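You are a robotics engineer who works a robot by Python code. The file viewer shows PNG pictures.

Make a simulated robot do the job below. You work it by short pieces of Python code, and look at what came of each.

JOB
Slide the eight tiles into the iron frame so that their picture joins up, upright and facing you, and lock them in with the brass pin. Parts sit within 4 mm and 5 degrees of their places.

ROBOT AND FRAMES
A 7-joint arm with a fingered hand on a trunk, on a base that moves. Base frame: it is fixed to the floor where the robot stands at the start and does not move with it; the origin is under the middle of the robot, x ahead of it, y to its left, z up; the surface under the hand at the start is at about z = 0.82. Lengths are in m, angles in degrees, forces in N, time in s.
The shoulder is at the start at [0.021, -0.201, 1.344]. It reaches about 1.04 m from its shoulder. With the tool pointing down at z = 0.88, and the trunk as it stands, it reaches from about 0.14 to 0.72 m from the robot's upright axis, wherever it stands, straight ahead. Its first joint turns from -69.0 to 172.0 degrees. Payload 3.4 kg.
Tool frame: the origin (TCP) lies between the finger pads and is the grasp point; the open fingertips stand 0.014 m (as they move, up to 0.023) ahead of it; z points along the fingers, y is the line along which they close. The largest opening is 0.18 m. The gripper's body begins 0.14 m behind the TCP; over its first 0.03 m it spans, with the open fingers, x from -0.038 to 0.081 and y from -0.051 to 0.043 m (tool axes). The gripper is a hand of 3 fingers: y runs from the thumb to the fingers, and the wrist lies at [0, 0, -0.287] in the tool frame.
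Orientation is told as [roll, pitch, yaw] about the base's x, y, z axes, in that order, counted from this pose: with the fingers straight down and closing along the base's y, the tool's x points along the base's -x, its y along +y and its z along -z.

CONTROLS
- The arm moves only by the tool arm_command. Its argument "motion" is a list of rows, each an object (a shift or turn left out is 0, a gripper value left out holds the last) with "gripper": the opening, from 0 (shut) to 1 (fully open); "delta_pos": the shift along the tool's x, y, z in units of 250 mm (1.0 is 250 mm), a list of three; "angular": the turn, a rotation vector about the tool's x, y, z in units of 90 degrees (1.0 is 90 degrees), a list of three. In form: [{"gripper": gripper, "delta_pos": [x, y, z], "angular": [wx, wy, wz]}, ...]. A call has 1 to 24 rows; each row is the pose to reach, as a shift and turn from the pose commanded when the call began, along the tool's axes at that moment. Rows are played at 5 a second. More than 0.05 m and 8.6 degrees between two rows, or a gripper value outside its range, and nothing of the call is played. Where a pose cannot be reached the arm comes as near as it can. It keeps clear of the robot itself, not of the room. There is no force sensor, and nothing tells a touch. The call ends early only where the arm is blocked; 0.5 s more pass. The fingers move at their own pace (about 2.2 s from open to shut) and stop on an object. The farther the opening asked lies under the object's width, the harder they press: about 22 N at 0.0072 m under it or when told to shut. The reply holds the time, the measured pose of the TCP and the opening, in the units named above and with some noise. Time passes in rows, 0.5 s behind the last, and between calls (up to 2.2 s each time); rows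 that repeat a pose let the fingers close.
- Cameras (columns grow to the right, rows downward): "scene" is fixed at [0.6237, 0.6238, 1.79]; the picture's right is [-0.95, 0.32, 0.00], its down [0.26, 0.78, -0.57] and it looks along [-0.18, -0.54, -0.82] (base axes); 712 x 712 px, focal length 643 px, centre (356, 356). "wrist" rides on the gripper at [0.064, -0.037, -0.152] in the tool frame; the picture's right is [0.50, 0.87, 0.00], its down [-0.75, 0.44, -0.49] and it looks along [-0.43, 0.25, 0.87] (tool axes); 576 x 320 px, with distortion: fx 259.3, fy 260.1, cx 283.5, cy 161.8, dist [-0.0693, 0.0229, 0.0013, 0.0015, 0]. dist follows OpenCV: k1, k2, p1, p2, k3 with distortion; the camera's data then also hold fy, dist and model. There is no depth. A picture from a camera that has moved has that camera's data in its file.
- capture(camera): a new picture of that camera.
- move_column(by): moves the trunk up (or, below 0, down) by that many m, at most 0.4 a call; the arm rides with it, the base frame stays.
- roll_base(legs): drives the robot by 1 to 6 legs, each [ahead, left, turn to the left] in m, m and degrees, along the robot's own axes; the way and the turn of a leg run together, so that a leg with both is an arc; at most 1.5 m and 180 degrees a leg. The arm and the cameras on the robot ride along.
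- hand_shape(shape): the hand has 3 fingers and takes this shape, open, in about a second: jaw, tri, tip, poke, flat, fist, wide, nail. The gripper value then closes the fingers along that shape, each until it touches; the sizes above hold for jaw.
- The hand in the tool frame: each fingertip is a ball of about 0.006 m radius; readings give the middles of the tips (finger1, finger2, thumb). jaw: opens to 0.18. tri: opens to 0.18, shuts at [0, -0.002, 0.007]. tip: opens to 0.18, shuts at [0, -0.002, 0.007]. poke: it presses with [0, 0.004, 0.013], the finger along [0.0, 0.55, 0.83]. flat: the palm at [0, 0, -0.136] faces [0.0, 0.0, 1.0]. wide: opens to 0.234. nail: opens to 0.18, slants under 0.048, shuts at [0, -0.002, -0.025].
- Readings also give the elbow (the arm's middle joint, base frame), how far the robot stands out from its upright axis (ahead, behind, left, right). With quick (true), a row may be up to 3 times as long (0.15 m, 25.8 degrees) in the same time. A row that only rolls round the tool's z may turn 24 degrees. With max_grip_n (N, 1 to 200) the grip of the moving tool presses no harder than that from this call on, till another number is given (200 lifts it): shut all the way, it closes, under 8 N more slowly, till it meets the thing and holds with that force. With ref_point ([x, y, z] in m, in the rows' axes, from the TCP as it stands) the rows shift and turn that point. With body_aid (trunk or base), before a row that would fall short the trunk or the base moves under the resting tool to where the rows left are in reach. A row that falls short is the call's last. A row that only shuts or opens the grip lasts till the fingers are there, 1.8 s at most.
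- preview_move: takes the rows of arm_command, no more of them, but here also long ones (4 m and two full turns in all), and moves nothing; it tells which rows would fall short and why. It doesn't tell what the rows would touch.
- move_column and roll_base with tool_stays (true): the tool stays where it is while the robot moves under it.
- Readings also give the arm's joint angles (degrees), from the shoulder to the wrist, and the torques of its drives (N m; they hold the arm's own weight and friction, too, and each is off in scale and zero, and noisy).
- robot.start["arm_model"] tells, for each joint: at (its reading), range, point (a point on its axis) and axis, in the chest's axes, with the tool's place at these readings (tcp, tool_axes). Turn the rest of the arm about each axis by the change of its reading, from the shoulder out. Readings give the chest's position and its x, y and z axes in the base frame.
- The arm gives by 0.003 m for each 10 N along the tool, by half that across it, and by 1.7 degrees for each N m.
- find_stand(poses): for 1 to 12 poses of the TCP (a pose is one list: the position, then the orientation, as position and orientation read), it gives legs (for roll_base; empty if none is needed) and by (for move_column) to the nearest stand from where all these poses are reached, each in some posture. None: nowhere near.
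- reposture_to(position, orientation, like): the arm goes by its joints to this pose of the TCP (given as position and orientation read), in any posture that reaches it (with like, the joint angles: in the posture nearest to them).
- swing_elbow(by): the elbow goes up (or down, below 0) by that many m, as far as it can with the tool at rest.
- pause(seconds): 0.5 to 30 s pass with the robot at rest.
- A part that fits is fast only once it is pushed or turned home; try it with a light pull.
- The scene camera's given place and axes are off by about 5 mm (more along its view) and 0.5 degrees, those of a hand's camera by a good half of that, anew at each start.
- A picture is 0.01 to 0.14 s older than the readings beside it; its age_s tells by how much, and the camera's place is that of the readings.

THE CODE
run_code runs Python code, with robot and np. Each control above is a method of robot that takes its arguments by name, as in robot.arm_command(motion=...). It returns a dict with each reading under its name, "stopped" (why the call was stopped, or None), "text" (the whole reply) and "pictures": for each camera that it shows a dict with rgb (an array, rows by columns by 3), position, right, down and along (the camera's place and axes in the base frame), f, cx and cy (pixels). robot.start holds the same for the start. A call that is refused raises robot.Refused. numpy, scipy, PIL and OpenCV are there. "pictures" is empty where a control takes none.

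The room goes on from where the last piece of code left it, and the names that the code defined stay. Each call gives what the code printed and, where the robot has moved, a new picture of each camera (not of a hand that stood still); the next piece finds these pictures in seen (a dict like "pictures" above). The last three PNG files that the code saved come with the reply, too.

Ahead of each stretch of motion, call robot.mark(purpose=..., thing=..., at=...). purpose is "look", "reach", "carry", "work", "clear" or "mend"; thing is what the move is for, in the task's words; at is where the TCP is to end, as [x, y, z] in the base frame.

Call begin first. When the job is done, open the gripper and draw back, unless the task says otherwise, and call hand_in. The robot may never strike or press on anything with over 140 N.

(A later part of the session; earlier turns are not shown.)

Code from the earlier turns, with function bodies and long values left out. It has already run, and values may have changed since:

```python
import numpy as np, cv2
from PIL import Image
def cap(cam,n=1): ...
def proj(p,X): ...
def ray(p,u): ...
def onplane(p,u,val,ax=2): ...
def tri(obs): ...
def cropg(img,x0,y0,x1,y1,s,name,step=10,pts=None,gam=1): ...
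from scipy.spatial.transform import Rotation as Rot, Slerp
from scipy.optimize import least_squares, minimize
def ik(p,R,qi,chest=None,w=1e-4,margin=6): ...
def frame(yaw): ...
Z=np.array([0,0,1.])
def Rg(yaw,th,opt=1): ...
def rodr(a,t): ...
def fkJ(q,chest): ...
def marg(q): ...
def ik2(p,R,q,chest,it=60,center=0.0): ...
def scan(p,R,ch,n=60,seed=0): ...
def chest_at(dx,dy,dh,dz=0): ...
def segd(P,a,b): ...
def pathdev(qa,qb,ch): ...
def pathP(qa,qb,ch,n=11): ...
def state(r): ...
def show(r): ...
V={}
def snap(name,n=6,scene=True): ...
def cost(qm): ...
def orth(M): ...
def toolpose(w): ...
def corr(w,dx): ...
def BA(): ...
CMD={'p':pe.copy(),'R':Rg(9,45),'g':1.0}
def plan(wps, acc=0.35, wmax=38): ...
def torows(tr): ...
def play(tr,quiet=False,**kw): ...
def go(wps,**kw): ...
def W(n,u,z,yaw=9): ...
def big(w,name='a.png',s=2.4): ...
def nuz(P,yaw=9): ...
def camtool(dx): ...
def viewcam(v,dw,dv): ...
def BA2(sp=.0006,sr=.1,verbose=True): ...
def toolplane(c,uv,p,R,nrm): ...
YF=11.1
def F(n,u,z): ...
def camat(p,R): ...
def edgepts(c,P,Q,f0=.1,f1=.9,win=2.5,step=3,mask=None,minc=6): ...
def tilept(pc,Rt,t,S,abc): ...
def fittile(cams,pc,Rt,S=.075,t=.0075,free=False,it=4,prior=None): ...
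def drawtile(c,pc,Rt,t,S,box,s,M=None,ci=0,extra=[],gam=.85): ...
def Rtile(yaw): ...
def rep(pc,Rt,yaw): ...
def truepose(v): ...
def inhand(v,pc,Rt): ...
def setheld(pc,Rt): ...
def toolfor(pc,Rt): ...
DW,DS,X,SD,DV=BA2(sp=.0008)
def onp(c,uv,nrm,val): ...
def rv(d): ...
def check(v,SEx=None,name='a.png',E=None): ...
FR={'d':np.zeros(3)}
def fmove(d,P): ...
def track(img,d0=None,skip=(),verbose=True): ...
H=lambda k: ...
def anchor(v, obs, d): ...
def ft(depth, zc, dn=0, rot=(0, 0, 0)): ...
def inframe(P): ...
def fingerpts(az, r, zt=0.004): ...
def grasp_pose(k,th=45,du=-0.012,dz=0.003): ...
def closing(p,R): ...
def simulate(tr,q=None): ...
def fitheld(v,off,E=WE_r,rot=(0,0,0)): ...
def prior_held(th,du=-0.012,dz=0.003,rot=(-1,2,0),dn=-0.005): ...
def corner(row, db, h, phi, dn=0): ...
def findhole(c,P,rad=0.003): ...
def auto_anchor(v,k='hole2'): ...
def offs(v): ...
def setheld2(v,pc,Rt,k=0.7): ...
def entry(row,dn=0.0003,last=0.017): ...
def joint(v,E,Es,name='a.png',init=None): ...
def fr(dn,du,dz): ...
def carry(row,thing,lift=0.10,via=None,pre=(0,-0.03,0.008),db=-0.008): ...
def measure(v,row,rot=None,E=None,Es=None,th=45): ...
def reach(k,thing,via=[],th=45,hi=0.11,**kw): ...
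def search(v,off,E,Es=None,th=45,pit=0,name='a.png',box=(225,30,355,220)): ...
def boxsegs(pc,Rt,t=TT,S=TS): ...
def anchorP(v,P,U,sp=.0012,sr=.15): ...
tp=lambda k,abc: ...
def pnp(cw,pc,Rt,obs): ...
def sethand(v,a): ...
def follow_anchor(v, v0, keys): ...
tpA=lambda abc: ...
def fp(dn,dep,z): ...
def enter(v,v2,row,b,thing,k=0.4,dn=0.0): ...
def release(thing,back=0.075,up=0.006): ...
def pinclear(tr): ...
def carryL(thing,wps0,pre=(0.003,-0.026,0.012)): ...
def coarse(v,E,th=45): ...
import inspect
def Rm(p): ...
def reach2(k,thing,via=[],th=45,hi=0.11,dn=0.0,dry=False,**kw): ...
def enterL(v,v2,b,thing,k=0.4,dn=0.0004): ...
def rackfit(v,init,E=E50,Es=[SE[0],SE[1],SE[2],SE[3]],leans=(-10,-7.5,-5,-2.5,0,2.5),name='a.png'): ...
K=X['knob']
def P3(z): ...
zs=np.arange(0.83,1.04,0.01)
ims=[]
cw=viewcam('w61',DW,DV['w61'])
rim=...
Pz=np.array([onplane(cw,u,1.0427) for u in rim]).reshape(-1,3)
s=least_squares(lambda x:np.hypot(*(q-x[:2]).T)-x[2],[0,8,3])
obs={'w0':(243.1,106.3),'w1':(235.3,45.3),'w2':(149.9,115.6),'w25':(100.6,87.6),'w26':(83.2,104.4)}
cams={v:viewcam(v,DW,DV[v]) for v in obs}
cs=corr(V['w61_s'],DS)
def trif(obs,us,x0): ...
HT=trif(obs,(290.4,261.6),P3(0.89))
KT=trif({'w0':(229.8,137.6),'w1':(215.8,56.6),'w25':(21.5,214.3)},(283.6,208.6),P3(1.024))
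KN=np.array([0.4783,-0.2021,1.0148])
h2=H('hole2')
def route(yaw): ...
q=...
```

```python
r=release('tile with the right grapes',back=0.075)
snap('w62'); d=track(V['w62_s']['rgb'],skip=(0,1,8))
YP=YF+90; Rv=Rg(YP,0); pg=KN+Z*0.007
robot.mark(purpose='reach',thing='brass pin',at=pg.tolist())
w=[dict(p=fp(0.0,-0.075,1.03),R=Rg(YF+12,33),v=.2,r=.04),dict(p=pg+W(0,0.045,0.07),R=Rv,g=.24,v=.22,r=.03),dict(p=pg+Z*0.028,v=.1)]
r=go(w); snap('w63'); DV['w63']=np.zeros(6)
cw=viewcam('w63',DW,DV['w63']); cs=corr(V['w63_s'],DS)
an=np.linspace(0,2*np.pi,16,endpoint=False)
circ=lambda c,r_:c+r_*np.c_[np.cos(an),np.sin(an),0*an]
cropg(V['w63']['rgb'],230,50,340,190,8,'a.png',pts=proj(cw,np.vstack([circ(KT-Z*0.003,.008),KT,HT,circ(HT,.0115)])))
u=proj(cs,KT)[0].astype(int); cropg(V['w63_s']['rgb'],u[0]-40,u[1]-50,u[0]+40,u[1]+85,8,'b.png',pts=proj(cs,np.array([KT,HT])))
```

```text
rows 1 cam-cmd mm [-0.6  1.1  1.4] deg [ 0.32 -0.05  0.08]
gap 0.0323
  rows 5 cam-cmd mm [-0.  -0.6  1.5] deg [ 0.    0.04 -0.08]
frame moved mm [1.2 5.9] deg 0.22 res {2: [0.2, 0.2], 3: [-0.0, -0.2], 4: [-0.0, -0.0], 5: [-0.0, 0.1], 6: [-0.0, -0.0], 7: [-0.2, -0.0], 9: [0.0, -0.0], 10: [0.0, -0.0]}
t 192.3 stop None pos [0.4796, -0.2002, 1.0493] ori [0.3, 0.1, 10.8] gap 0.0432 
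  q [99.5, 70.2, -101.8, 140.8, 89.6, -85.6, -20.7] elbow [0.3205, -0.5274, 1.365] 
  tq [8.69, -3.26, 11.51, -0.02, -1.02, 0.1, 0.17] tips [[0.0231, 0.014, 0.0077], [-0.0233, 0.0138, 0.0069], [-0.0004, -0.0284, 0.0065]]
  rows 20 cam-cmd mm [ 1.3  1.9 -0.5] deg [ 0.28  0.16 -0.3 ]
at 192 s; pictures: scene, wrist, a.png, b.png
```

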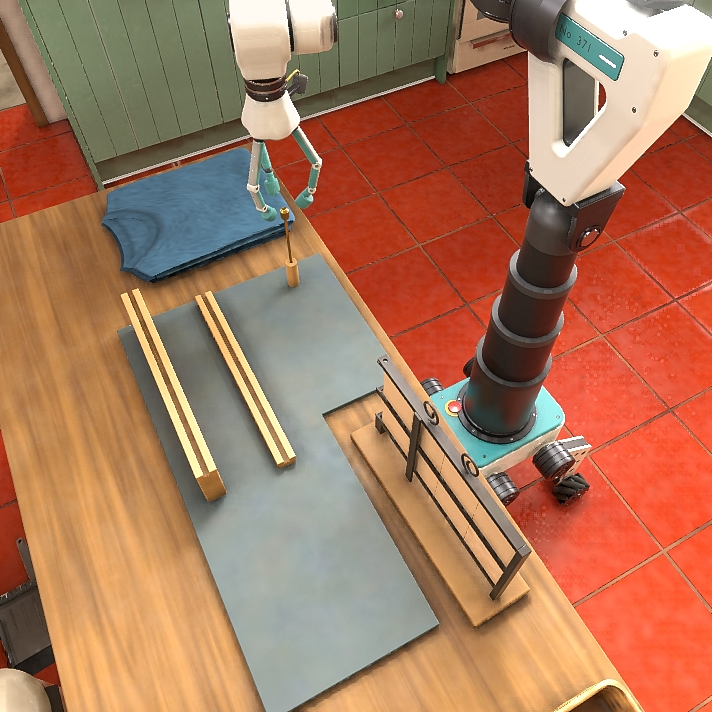

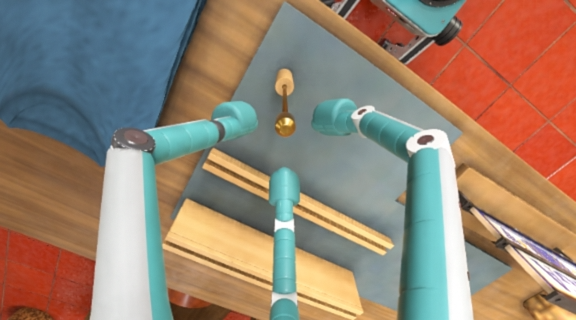

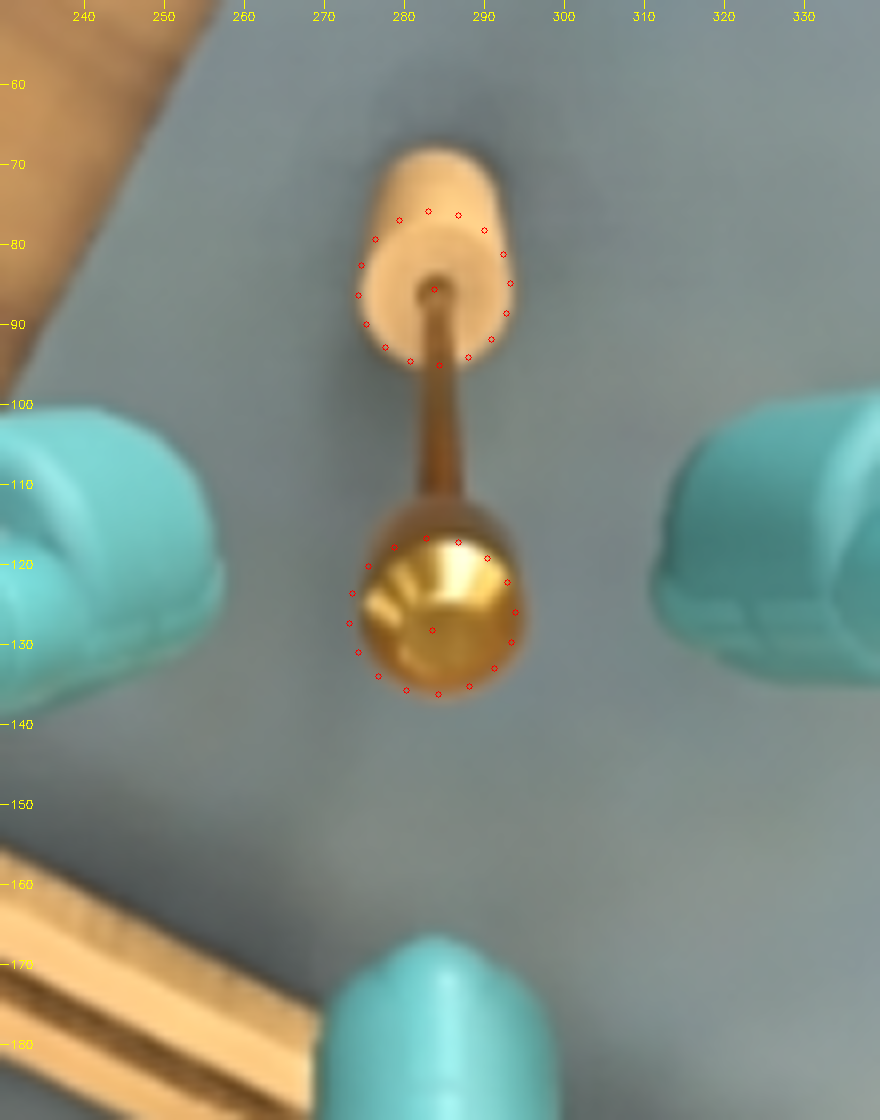

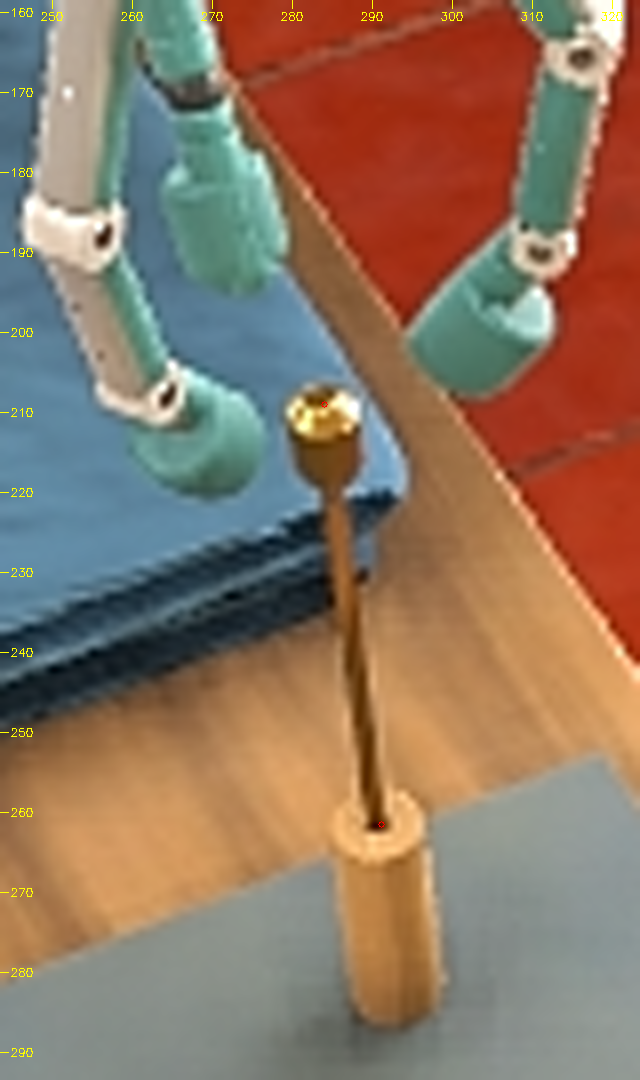

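```python
kk=onplane(cw,(284.9,126.8),1.021)[0]; p,R=truepose('w63'); print(kk,p,(R.T@(kk-p)*1e3).round(1),CMD['p'])
dxy=kk-(p+R[:,2]*0.007); pg=np.r_[CMD['p'][:2]+dxy[:2],1.0225]; print(pg)
r=go([dict(p=pg,g=0.2,v=.05)]); snap('w64'); DV['w64']=np.zeros(6)
cw=viewcam('w64',DW,DV['w64']); p,R=truepose('w64')
cropg(V['w64']['rgb'],230,60,340,200,8,'a.png',pts=proj(cw,np.vstack([circ(np.r_[(p+R[:,2]*0.007)[:2],1.021],.008)])))
```

```text
[ 0.47771361 -0.20140011  1.021     ] [ 0.4796558  -0.20073383  1.04981061] [ 2.  -0.5 28.8] [ 0.4783 -0.2021  1.0498]
[ 0.47636636 -0.20280633  1.0225    ]
t 193.6 stop None pos [0.4766, -0.2019, 1.0224] ori [0.3, 0.1, 10.8] gap 0.0352 
  q [96.1, 70.3, -103.6, 140.9, 84.9, -83.4, -20.3] elbow [0.3165, -0.5286, 1.3563] 
  tq [8.91, -2.27, 11.38, 0.44, -1.11, 0.16, 0.14] tips [[0.0221, 0.0119, 0.0077], [-0.0218, 0.0116, 0.0082], [0.0002, -0.0237, 0.0083]]
  rows 4 cam-cmd mm [ 0.2  0.9 -0.1] deg [ 0.28  0.16 -0.3 ]
at 194 s; pictures: scene, wrist, a.png
```

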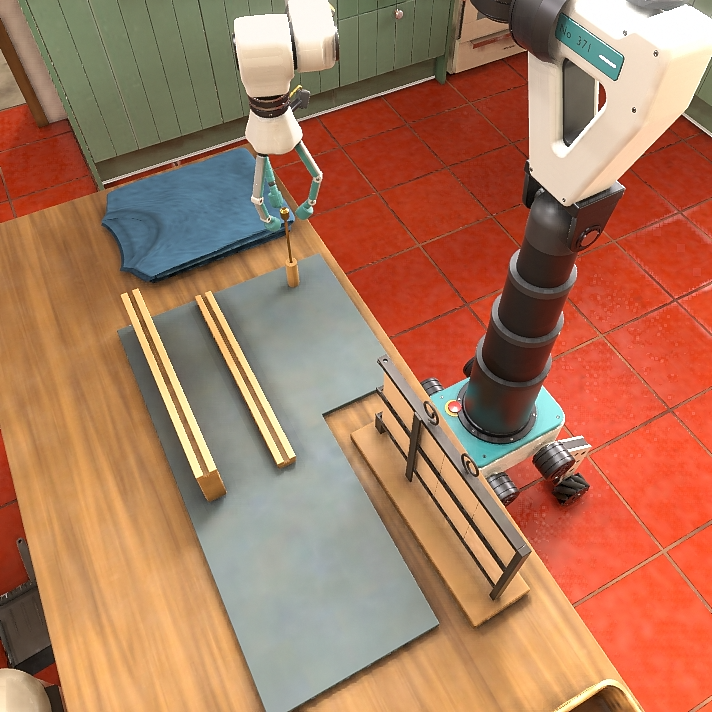

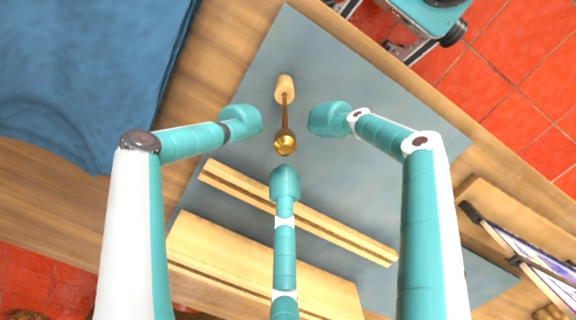

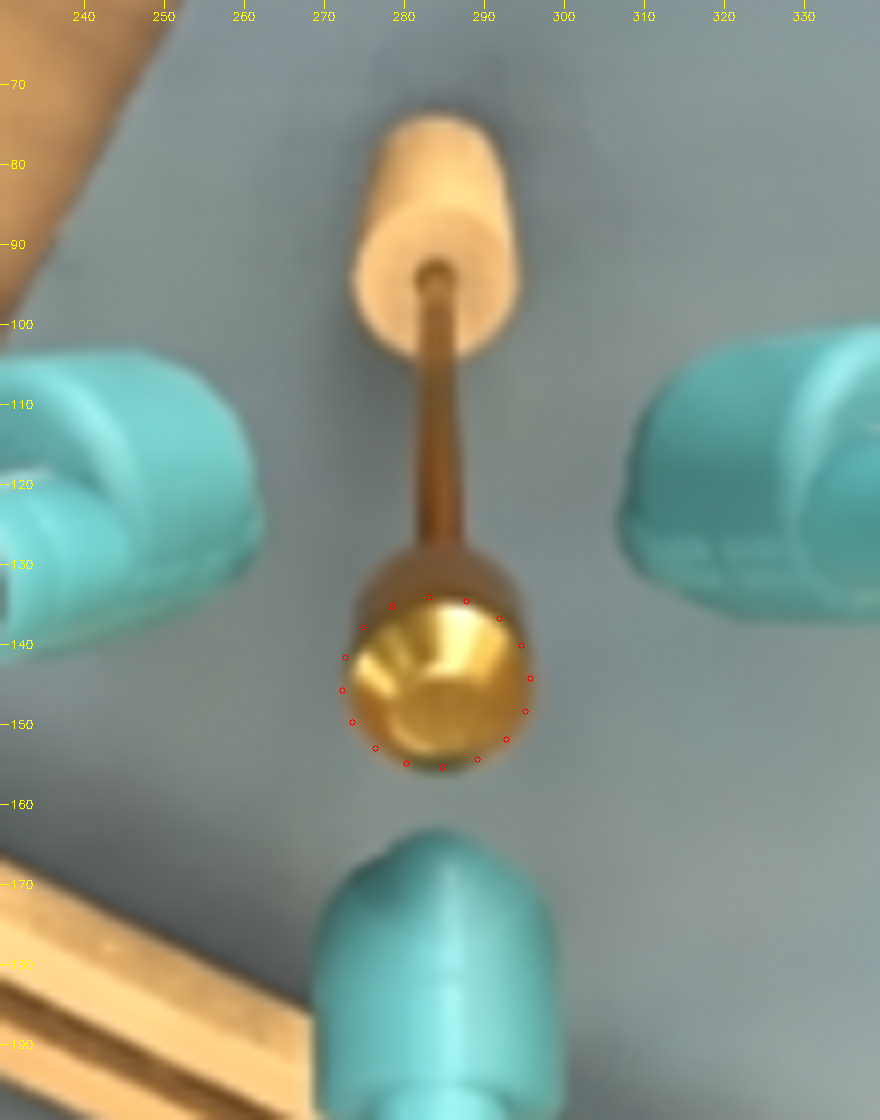

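```python
pg=CMD['p'].copy(); R=CMD['R'].copy()
r=play([(pg,R,0.0),(pg,R,0.0)]); snap('w65'); DV['w65']=np.zeros(6)
cw=viewcam('w65',DW,DV['w65']); p,R=truepose('w65'); cs=corr(V['w65_s'],DS)
cropg(V['w65']['rgb'],230,60,340,200,8,'a.png',pts=proj(cw,np.vstack([circ(np.r_[(p+R[:,2]*0.007)[:2],1.021],.008)])))
u=proj(cs,KT)[0].astype(int); cropg(V['w65_s']['rgb'],u[0]-40,u[1]-50,u[0]+40,u[1]+85,8,'b.png',pts=proj(cs,np.array([KT,HT])))
```

```text
t 195.2 stop None pos [0.4775, -0.2029, 1.0216] ori [0.3, 0.1, 10.8] gap 0.0123 
  q [97.1, 70.2, -104.8, 140.8, 84.9, -82.8, -20.4] elbow [0.321, -0.5308, 1.3587] 
  tq [9.1, -2.26, 12.38, 0.13, -0.98, 0.0, 0.05] tips [[0.0106, 0.0072, 0.0063], [-0.0097, 0.006, 0.0073], [0.0002, -0.0096, 0.0062]]
  rows 2 cam-cmd mm [ 1.1 -0.1 -0.9] deg [ 0.28  0.16 -0.3 ]
at 195 s; pictures: scene, wrist, a.png, b.png
```

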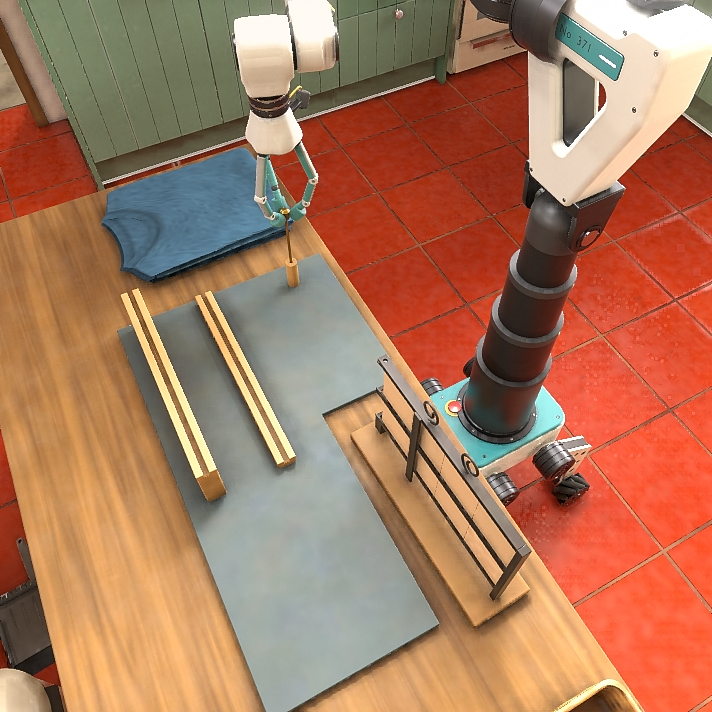

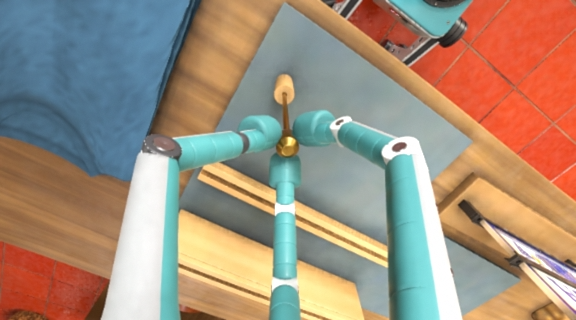

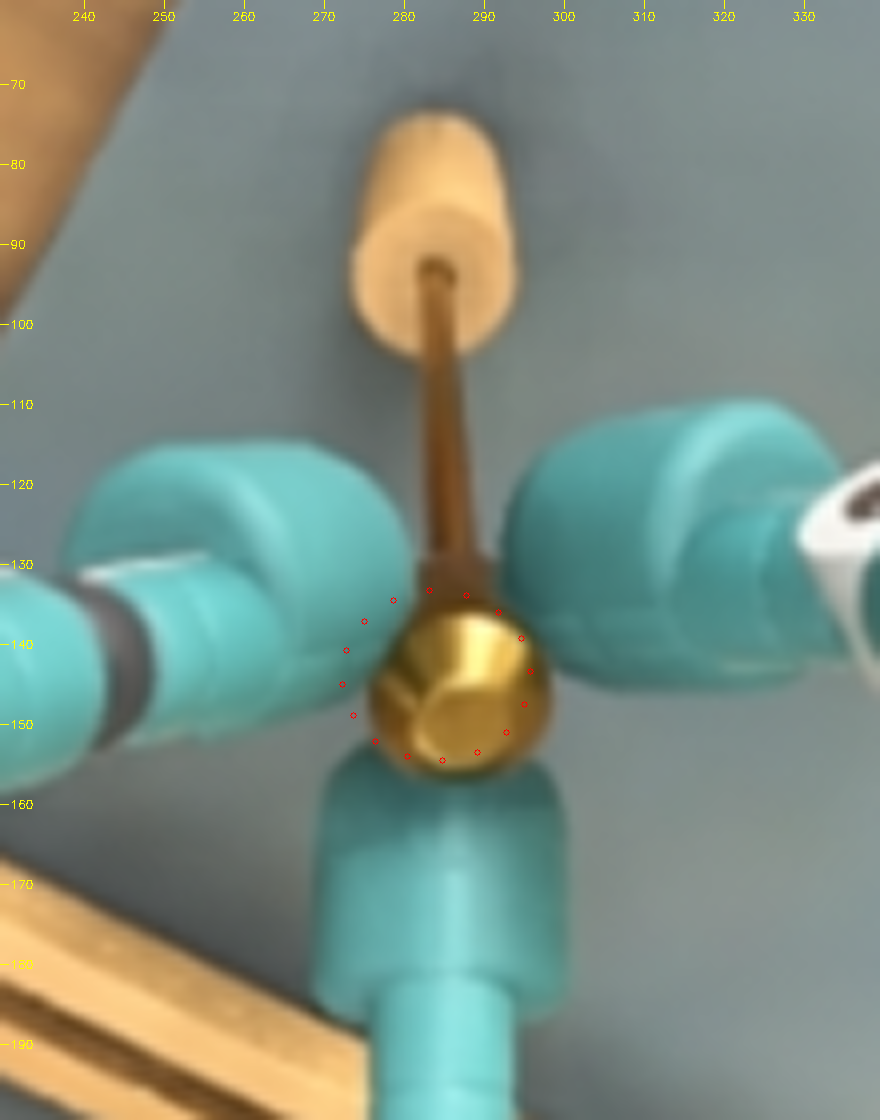

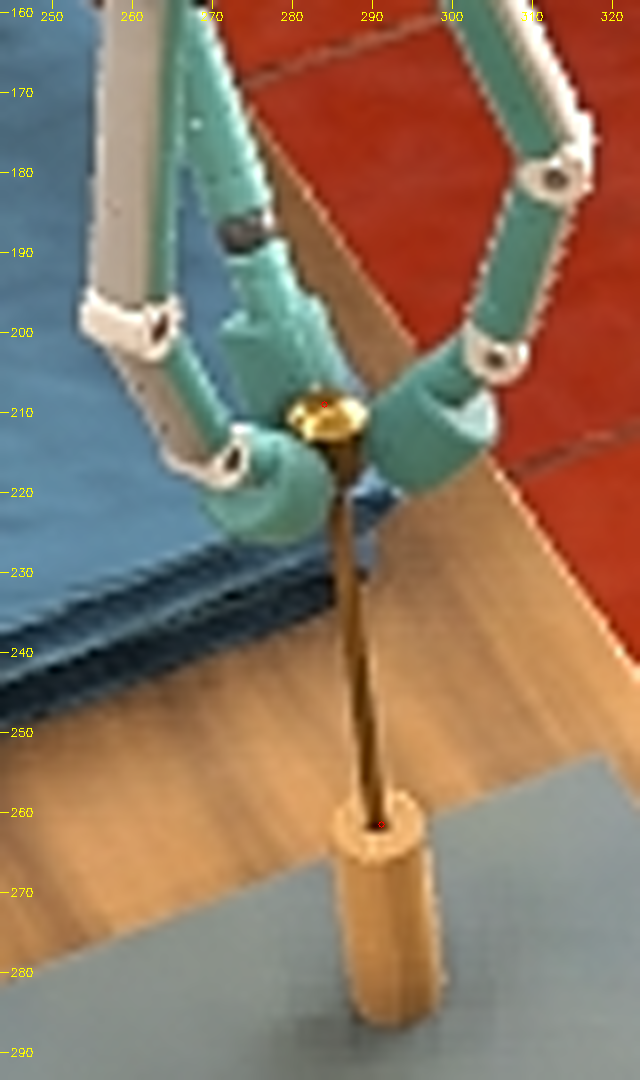

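```python
p0=CMD['p'].copy(); h2=H('hole2')
pe=np.r_[h2[:2],1.243]+fr(0.0,-0.0015,0)
w=[dict(p=p0+Z*0.068,v=.06),dict(p=p0+Z*0.15,v=.2,r=.06),dict(p=np.r_[h2[:2],1.262]+fr(0,-0.10,0),v=.22,r=.08),dict(p=pe+Z*0.012,v=.14,r=.01),dict(p=pe,v=.04)]
tr=plan(w)
for t in tr: print(inframe(t[0])[0],end=' ')
robot.mark(purpose='carry',thing='brass pin',at=pe.tolist())
r=go(w); snap('w66',n=10); DV['w66']=np.zeros(6)
cw=viewcam('w66',DW,DV['w66']); cs=corr(V['w66_s'],DS); d=track(V['w66_s']['rgb'],skip=(0,1,8))
cropg(V['w66']['rgb'],240,50,330,170,10,'a.png',pts=proj(cw,np.array([H('hole2'),H('hole1'),H('hole0')])))
u=proj(cs,h2)[0].astype(int); cropg(V['w66_s']['rgb'],u[0]-35,u[1]-120,u[0]+35,u[1]+20,9,'b.png',pts=proj(cs,h2))
```

```text
[ -21.3 -355.1 1029.3] [ -21.3 -355.1 1041.2] [ -21.3 -355.1 1053.1] [ -21.3 -355.1 1065. ] [ -21.3 -355.1 1076.9] [ -21.3 -355.1 1088.8] [ -21.3 -355.1 1106.2] [ -21.3 -354.8 1137.2] [ -19.8 -336.5 1171.4] [ -16.7 -298.4 1191.8] [ -13.3 -257.2 1205.8] [  -9.9 -216.  1219.8] [  -6.5 -174.8 1233.8] [  -3.3 -133.3 1246.8] [  -1.3  -99.2 1254.6] [-2.0000e-01 -7.1700e+01  1.2582e+03] [ 3.0000e-01 -4.3900e+01  1.2586e+03] [ 3.0000e-01 -1.6400e+01  1.2566e+03] [3.0000e-01 1.9000e+00 1.2548e+03] [3.0000e-01 6.6000e+00 1.2487e+03] [3.000e-01 6.600e+00 1.243e+03] t 199.9 stop None pos [0.4267, 0.1571, 1.2428] ori [0.2, 0.2, 11.3] gap 0.0114 
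  q [118.7, 13.4, -87.8, 111.3, 119.0, -87.9, 6.5] elbow [0.4423, -0.2105, 1.5289] 
  tq [13.33, 2.62, 12.69, -2.44, -1.05, 0.19, 0.14] tips [[0.0106, 0.0072, 0.0063], [-0.0097, 0.006, 0.0073], [0.0002, -0.0096, 0.0062]]
  rows 21 cam-cmd mm [ 0.1  1.  -0.2] deg [0.16 0.24 0.2 ]
frame moved mm [1.1 5.9] deg 0.19 res {2: [0.2, 0.2], 3: [-0.0, -0.3], 4: [-0.0, -0.2], 5: [-0.0, 0.2], 6: [-0.0, 0.0], 7: [-0.0, 0.0], 9: [-0.0, 0.0], 10: [-0.0, 0.0]}
at 200 s; pictures: scene, wrist, a.png, b.png
```

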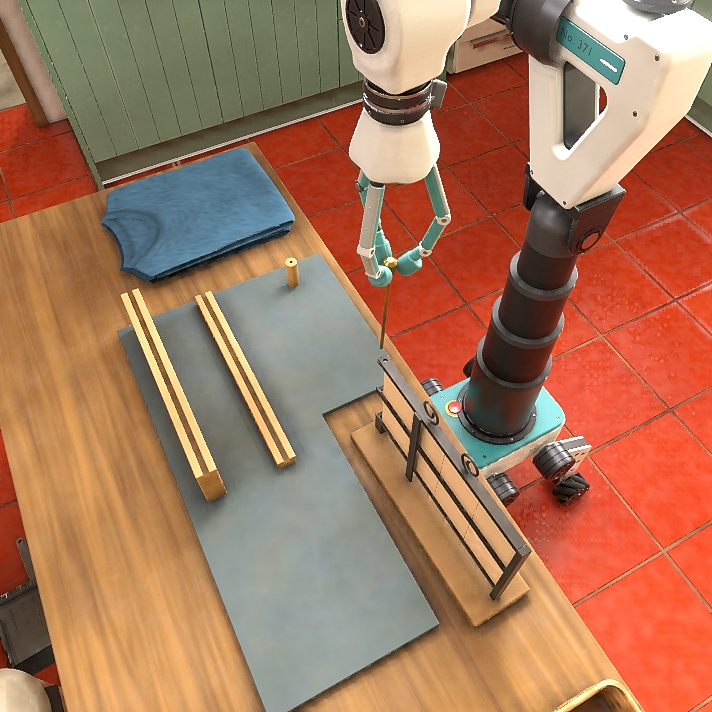

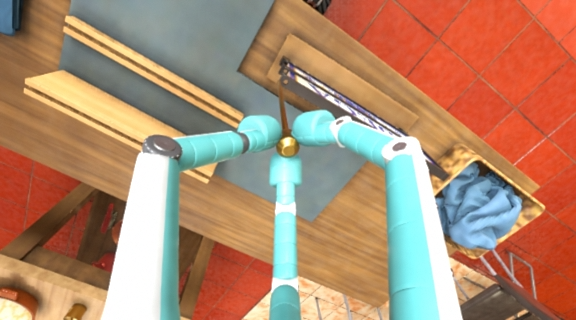

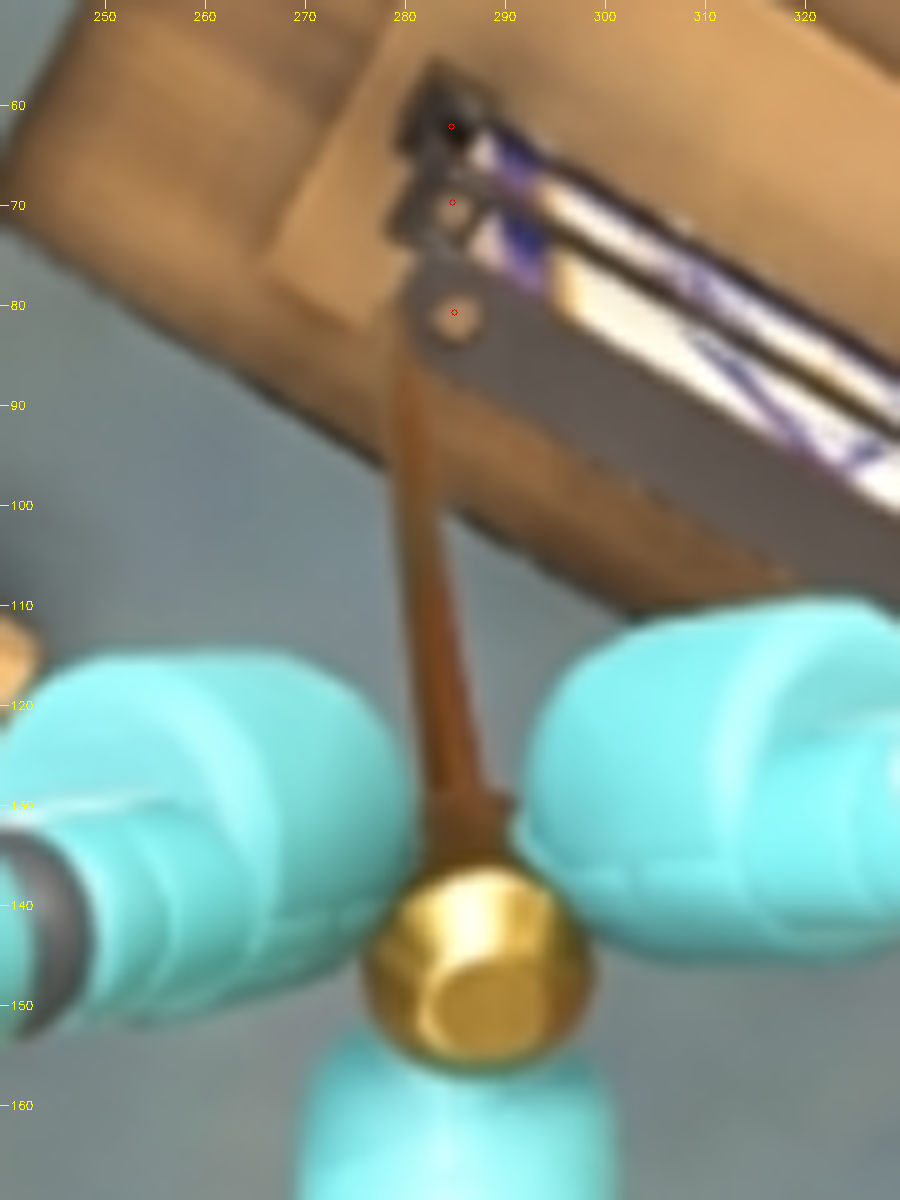

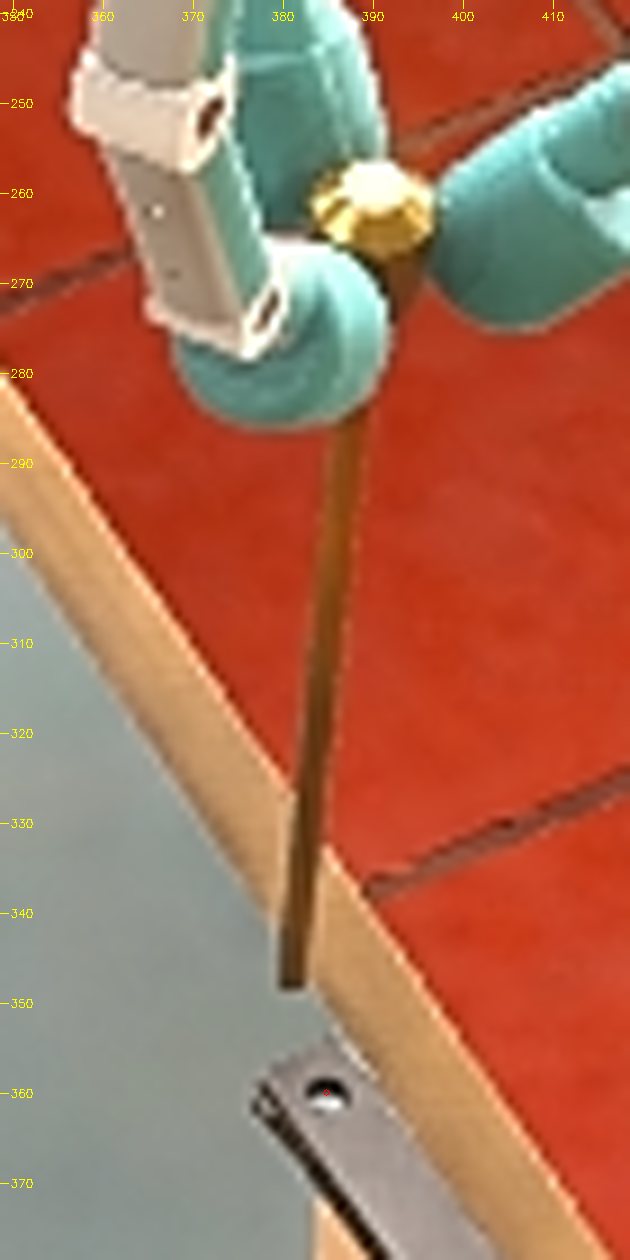

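```python
def zoom(img,x0,y0,x1,y1,s,name,mode='raw',pts=None):
    im=img.astype(np.float32)
    if mode=='sat':
        q=(im[...,0]-im[...,2])/(im.sum(2)+1); im=np.repeat(q[...,None],3,2)
    c=im[y0:y1,x0:x1]; lo,hi=np.percentile(c,[0.5,99.5]); im=(np.clip((im-lo)/(hi-lo),0,1)*255).astype(np.uint8)
    return cropg(im,x0,y0,x1,y1,s,name,step=5,pts=pts)
a1=zoom(V['w66']['rgb'],268,55,298,105,20,'a.png'); a2=zoom(V['w66']['rgb'],268,55,298,105,20,'a.png','sat')
Image.fromarray(np.hstack([a1,a2])).save('a.png')
s_,_=cap('scene',8); s_.pop('stack'); V['w66_s']=s_
a1=zoom(V['w66_s']['rgb'],370,330,400,370,22,'b.png'); a2=zoom(V['w66_s']['rgb'],375,250,405,290,22,'b.png')
Image.fromarray(np.hstack([a1,a2])).save('b.png')
print(V['w66']['rgb'].dtype)
```

```text
uint8
at 200 s; pictures: a.png, b.png
```

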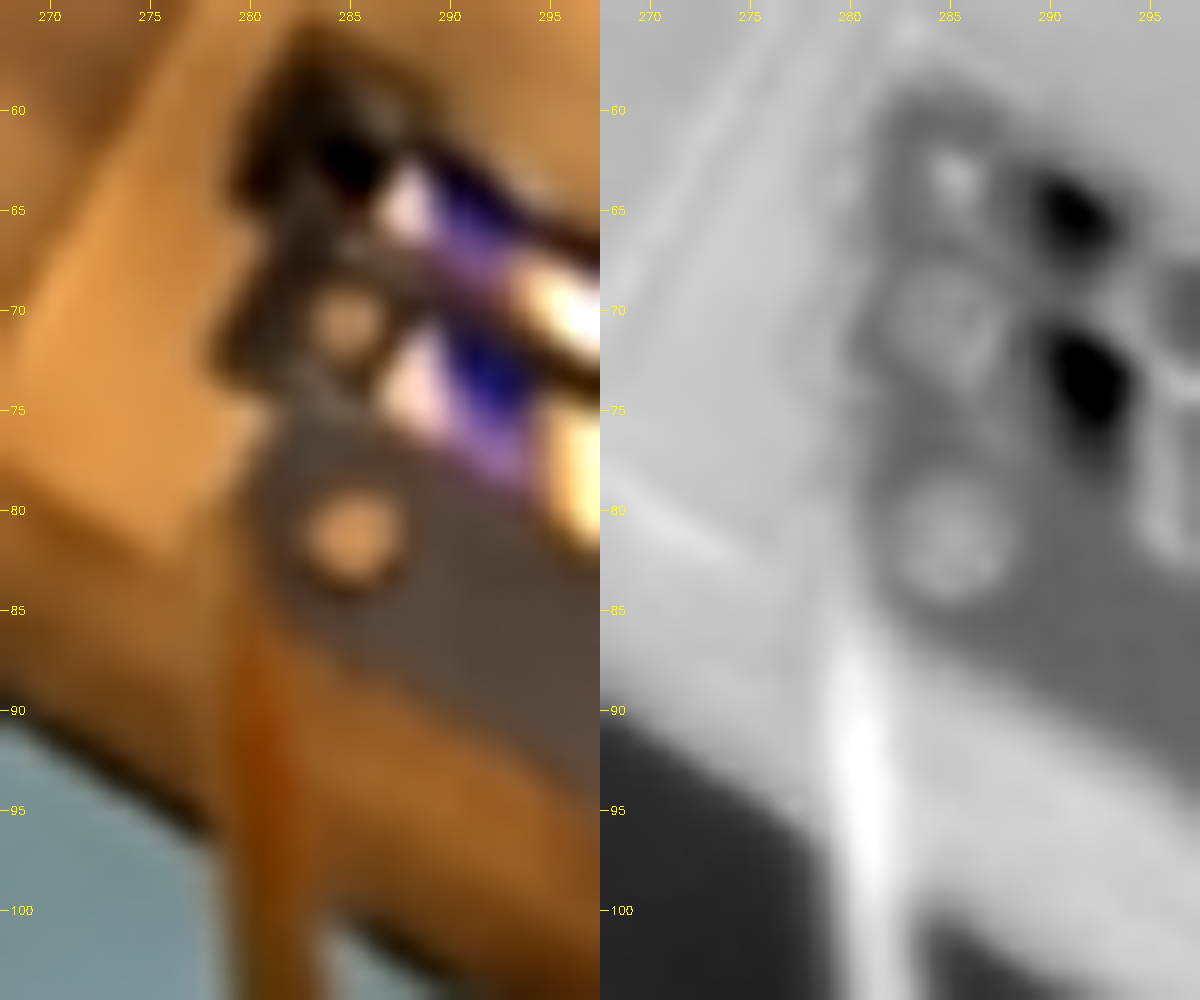

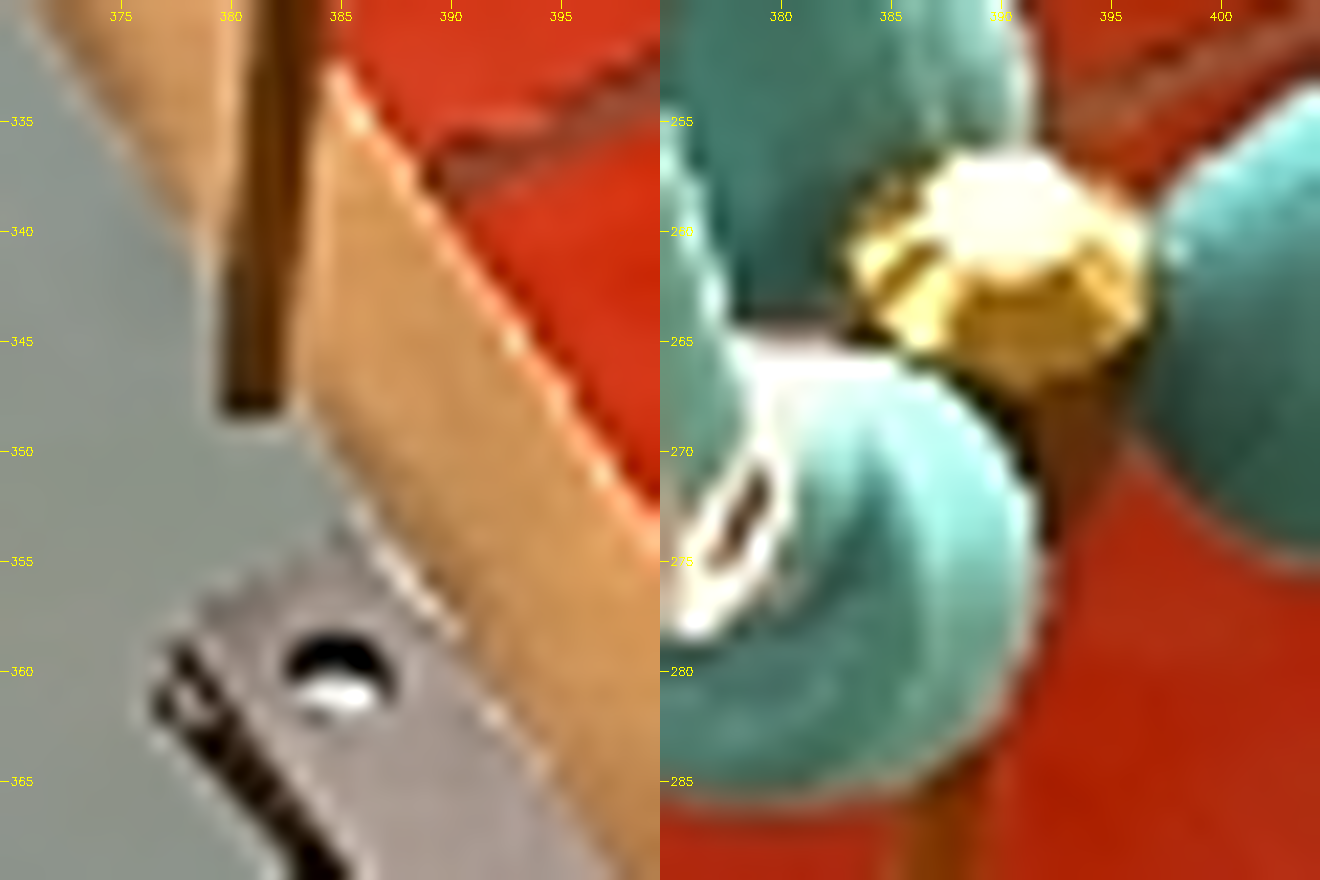

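```python
from scipy.ndimage import map_coordinates
def rodline(img,a,b,hw,n=40):
    # centre line of a thin rod between pixels a and b (half widths hw at the two ends) from its two edges
    a=np.array(a,float);b=np.array(b,float); t=(b-a)/np.linalg.norm(b-a); nn=np.array([t[1],-t[0]]); out=[]; im=img.astype(float)
    xs=np.arange(-6,6.01,.1)
    for f in np.linspace(0,1,n):
        c=a+(b-a)*f; h=hw[0]+(hw[1]-hw[0])*f
        pr=np.mean([np.stack([map_coordinates(im[...,i],[(c+t*k)[1]+xs*nn[1],(c+t*k)[0]+xs*nn[0]],order=3,mode='nearest') for i in range(3)],1) for k in (-.5,.5)],0)
        g=np.linalg.norm(np.gradient(pr,axis=0),axis=1); e=[]
        for s in (-1,1):
            m=np.abs(xs-s*h)<1.0; j=np.argmax(g*m); e.append((xs[j],g[j]))
        if min(e[0][1],e[1][1])>1.2: out.append(np.r_[c+nn*(e[0][0]+e[1][0])/2,e[1][0]-e[0][0]])
    return np.array(out)
Ls=rodline(V['w66_s']['rgb'],(387.1,287),(381.1,346),(1.9,1.5),n=30); Lw=rodline(V['w66']['rgb'],(281.5,102),(284.6,126),(2.3,3.0),n=20)
print(Ls.round(2)[::3],Lw.round(2)[::2])
cs=corr(V['w66_s'],DS)
anchorP('w66',[H('hole2'),H('hole1'),H('hole0')],[(285.15,81.6),(284.95,70.9),(284.9,62.5)])
cw=viewcam('w66',DW,DV['w66']); print(offs('w66'),'scene hole2',proj(cs,h2))
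def dline(c,A,B,U):
    P=proj(c,A+(B-A)*np.linspace(0,1,60)[:,None]); o=np.argsort(P[:,1]); return np.interp(U[:,1],P[o,1],P[o,0])-U[:,0]
def pinfit(cw,cs,Lw,Ls,kw,ks,tw,ts,L0=0.190,sL=0.004,x0=None,wt=0.5):
    def f(x):
        A=x[:3]; dd=np.r_[x[3:5],-1]; dd/=np.linalg.norm(dd); B=A+dd*x[5]
        r=[dline(cs,A,B,Ls)/.25/np.sqrt(len(Ls)/6),dline(cw,A,B,Lw)/.25/np.sqrt(len(Lw)/4),(proj(cw,A)[0]-kw)/.4,(proj(cs,A)[0]-ks)/.4,[(x[5]-L0)/sL]]
        if ts is not None: r.append((proj(cs,B)[0]-ts)/.4)
        if tw is not None: r.append((proj(cw,B)[0]-tw)/wt)
        return np.concatenate(r)
    s=least_squares(f,np.r_[CMD['p']+Z*0.002,0,0,0.19],x_scale=[1e-3]*3+[.01,.01,1e-3],loss='soft_l1'); x=s.x; A=x[:3]; dd=np.r_[x[3:5],-1]; dd/=np.linalg.norm(dd); B=A+dd*x[5]
    C=np.linalg.inv(s.jac.T@s.jac); print('top',inframe(A)[0],'tip',inframe(B)[0],'L',round(x[5],4),'tilt n,u deg',np.degrees(dd@Rtile(YF+FR['d'][2]))[:2].round(2),'sd',np.degrees(np.sqrt(np.diag(C))[3:5]).round(2),'tail',s.fun[len(Ls)+len(Lw):].round(1),'tipw',proj(cw,B)[0].round(1))
    return A,B
A_,B_=pinfit(cw,cs,Lw,Ls,(287.9,150.3),(390.0,259.2),None,(380.9,347.3))
A_,B_=pinfit(cw,cs,Lw,Ls,(287.9,150.3),(390.0,259.2),(279.3,81.0),(380.9,347.3),wt=1.5)
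print(inframe(CMD['p']),inframe(h2))
```

```text
[[387.4  287.03   3.  ]
 [387.03 293.16   2.9 ]
 [385.51 299.17   3.9 ]
 [385.19 305.31   2.9 ]
 [384.72 311.42   3.4 ]
 [384.   317.52   3.  ]
 [383.13 323.6    2.7 ]
 [382.8  329.73   3.1 ]
 [382.03 335.82   3.  ]
 [381.36 341.92   3.5 ]] [[281.05 102.06   4.5 ]
 [281.48 104.57   4.7 ]
 [281.86 107.09   4.8 ]
 [282.13 109.62   5.1 ]
 [282.56 112.14   5.3 ]
 [282.98 114.65   5.1 ]
 [283.26 117.18   5.4 ]
 [283.64 119.7    5.7 ]
 [284.06 122.22   5.5 ]
 [284.49 124.73   5.9 ]]
w66 anchor nuz [-0.7 -0.6 -0.2] [-0.05  0.02  0.  ] [ 0.  -0.1  0.  -0.4 -0.1  0.3]
(array([ 0.5, -0.5,  0.3]), array([0.17, 0.23, 0.25])) scene hole2 [[384.75299101 359.84193126]]
top [6.0000e-01 8.8000e+00 1.2481e+03] tip [2.9000e+00 1.0000e-01 1.0651e+03] L 0.1831 tilt n,u deg [ 0.73 -2.73] sd [0.23 0.47] tail [-0.8  0.5  2.1  0.5 -1.7 -0.6  0.2] tipw [278.8  84. ]
top [6.000e-01 8.900e+00 1.248e+03] tip [ 2.3000e+00 -8.0000e-01  1.0635e+03] L 0.1848 tilt n,u deg [ 0.53 -3.  ] sd [0.21 0.41] tail [-0.5  0.6  2.3  0.6 -1.3 -0.6  0.2 -0.5  1.3] tipw [278.5  82.9]
[[3.000e-01 6.600e+00 1.243e+03]] [[3.0000e-01 8.1000e+00 1.0427e+03]]
at 200 s; pictures: none, as the robot has not moved
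```

```python
def pinfit2(v,Lw,Ls,kw,tw,ts,so,L0=0.188,sL=0.004,wt=1.0,zt=-0.0022):
    cw=viewcam(v,DW,DV[v]); cs=corr(V[v+'_s'],DS); p,R=truepose(v)
    rr=ray(cw,kw)[0]; A=cw['position']+rr*((zt-(cw['position']-p)@R[:,2])/(rr@R[:,2]))
    Ls2=Ls.copy(); Ls2[:,:2]-=so
    def f(B):
        r=[dline(cs,A,B,Ls2)/.25/np.sqrt(len(Ls)/3),dline(cw,A,B,Lw)/.25/np.sqrt(len(Lw)/3),[(np.linalg.norm(B-A)-L0)/sL]]
        if ts is not None: r.append((proj(cs,B)[0]+so-ts)/.35)
        if tw is not None: r.append((proj(cw,B)[0]-tw)/wt)
        return np.concatenate(r)
    s=least_squares(f,A-Z*0.187,x_scale=1e-3,loss='soft_l1'); B=s.x; dd=(B-A)/np.linalg.norm(B-A); C=np.linalg.inv(s.jac.T@s.jac)
    print('top',inframe(A)[0].tolist(),'tip',inframe(B)[0].tolist(),'sd',(np.sqrt(np.diag(C))*1e3).round(1),'L',round(np.linalg.norm(B-A),4),'tilt n,u',np.degrees(dd@Rtile(YF+FR['d'][2]))[:2].round(2),'tail',s.fun[len(Ls)+len(Lw):].round(1),'tipw',proj(cw,B)[0].round(1),'top in hand',(R.T@(A-p)*1e3).round(1),'lines',dline(cs,A,B,Ls2).mean().round(2),dline(cw,A,B,Lw).mean().round(2))
    return A,B
so=np.array([0.15,0.35])
Ls=rodline(V['w66_s']['rgb'],(382.6,331),(381.1,346),(1.55,1.5),n=14)
A_,B_=pinfit2('w66',Lw,Ls,(287.9,150.3),None,(380.9,347.3),so)
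A2,B2_=pinfit2('w66',Lw,Ls,(287.9,150.3),(279.0,82.0),(380.9,347.3),so,wt=1.5)
```

```text
top [1.5, 9.6, 1245.5] tip [2.3, -0.9, 1064.2] sd [0.7 1.3 2.3] L 0.1816 tilt n,u [ 0.25 -3.32] tail [-1.6 -0.3  0.2] tipw [278.4  83. ] top in hand [-0.8  3.5 -2.2] lines 0.05 -0.07
top [1.5, 9.6, 1245.5] tip [2.0, -1.2, 1063.7] sd [0.5 1.  1.8] L 0.1822 tilt n,u [ 0.18 -3.4 ] tail [-1.5 -0.2  0.2 -0.5  0.4] tipw [278.3  82.6] top in hand [-0.8  3.5 -2.2] lines 0.08 -0.1
at 200 s; pictures: none, as the robot has not moved
```

```python
A_=fp(0.0007,0.0090,1.2478); B_=fp(0.0022,-0.0009,1.0636)
def pinpose(A,B,tip):
    dd=(B-A)/np.linalg.norm(B-A); ax=np.cross(dd,-Z); Rc=Rot.from_rotvec(ax/np.linalg.norm(ax)*np.arcsin(np.linalg.norm(ax))).as_matrix()
    return tip+Rc@(CMD['p']-B),Rc@CMD['R']
p1,R1=pinpose(A_,B_,h2+Z*0.007); print(inframe(p1))
r=go([dict(p=p1,R=R1,v=.025)]); snap('w67',n=10); s_,_=cap('scene',8); s_.pop('stack'); V['w67_s']=s_; DV['w67']=np.zeros(6)
cw=viewcam('w67',DW,DV['w67']); cs=corr(V['w67_s'],DS); print(proj(cw,np.array([H('hole2'),H('hole1'),H('hole0')])))
a1=zoom(V['w67']['rgb'],263,55,298,105,18,'a.png'); a2=zoom(V['w67']['rgb'],263,55,298,105,18,'a.png','sat')
Image.fromarray(np.hstack([a1,a2])).save('a.png')
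a1=zoom(V['w67_s']['rgb'],370,330,400,370,22,'b.png'); a2=zoom(V['w67_s']['rgb'],375,258,405,298,22,'b.png')
Image.fromarray(np.hstack([a1,a2])).save('b.png')
cropg(V['w67']['rgb'],255,55,315,165,10,'c.png');
```

```text
[[-1.0000e-01  6.0000e+00  1.2293e+03]]
t 201.2 stop None pos [0.426, 0.1554, 1.2286] ori [3.2, 0.4, 11.4] gap 0.0119 
  q [116.8, 15.9, -88.0, 114.3, 117.0, -84.8, 6.9] elbow [0.447, -0.2261, 1.5155] 
  tq [13.6, 1.65, 13.17, -2.38, -1.15, 0.26, 0.13] tips [[0.0106, 0.0072, 0.0063], [-0.0097, 0.006, 0.0073], [0.0002, -0.0096, 0.0062]]
  rows 4 cam-cmd mm [-0.3 -0.  -0.7] deg [ 0.14 -0.05  0.29]
[[279.22556397  81.58087503]
 [277.59201132  68.89832496]
 [276.43959066  60.20604176]]
at 201 s; pictures: scene, wrist, a.png, b.png, c.png
```

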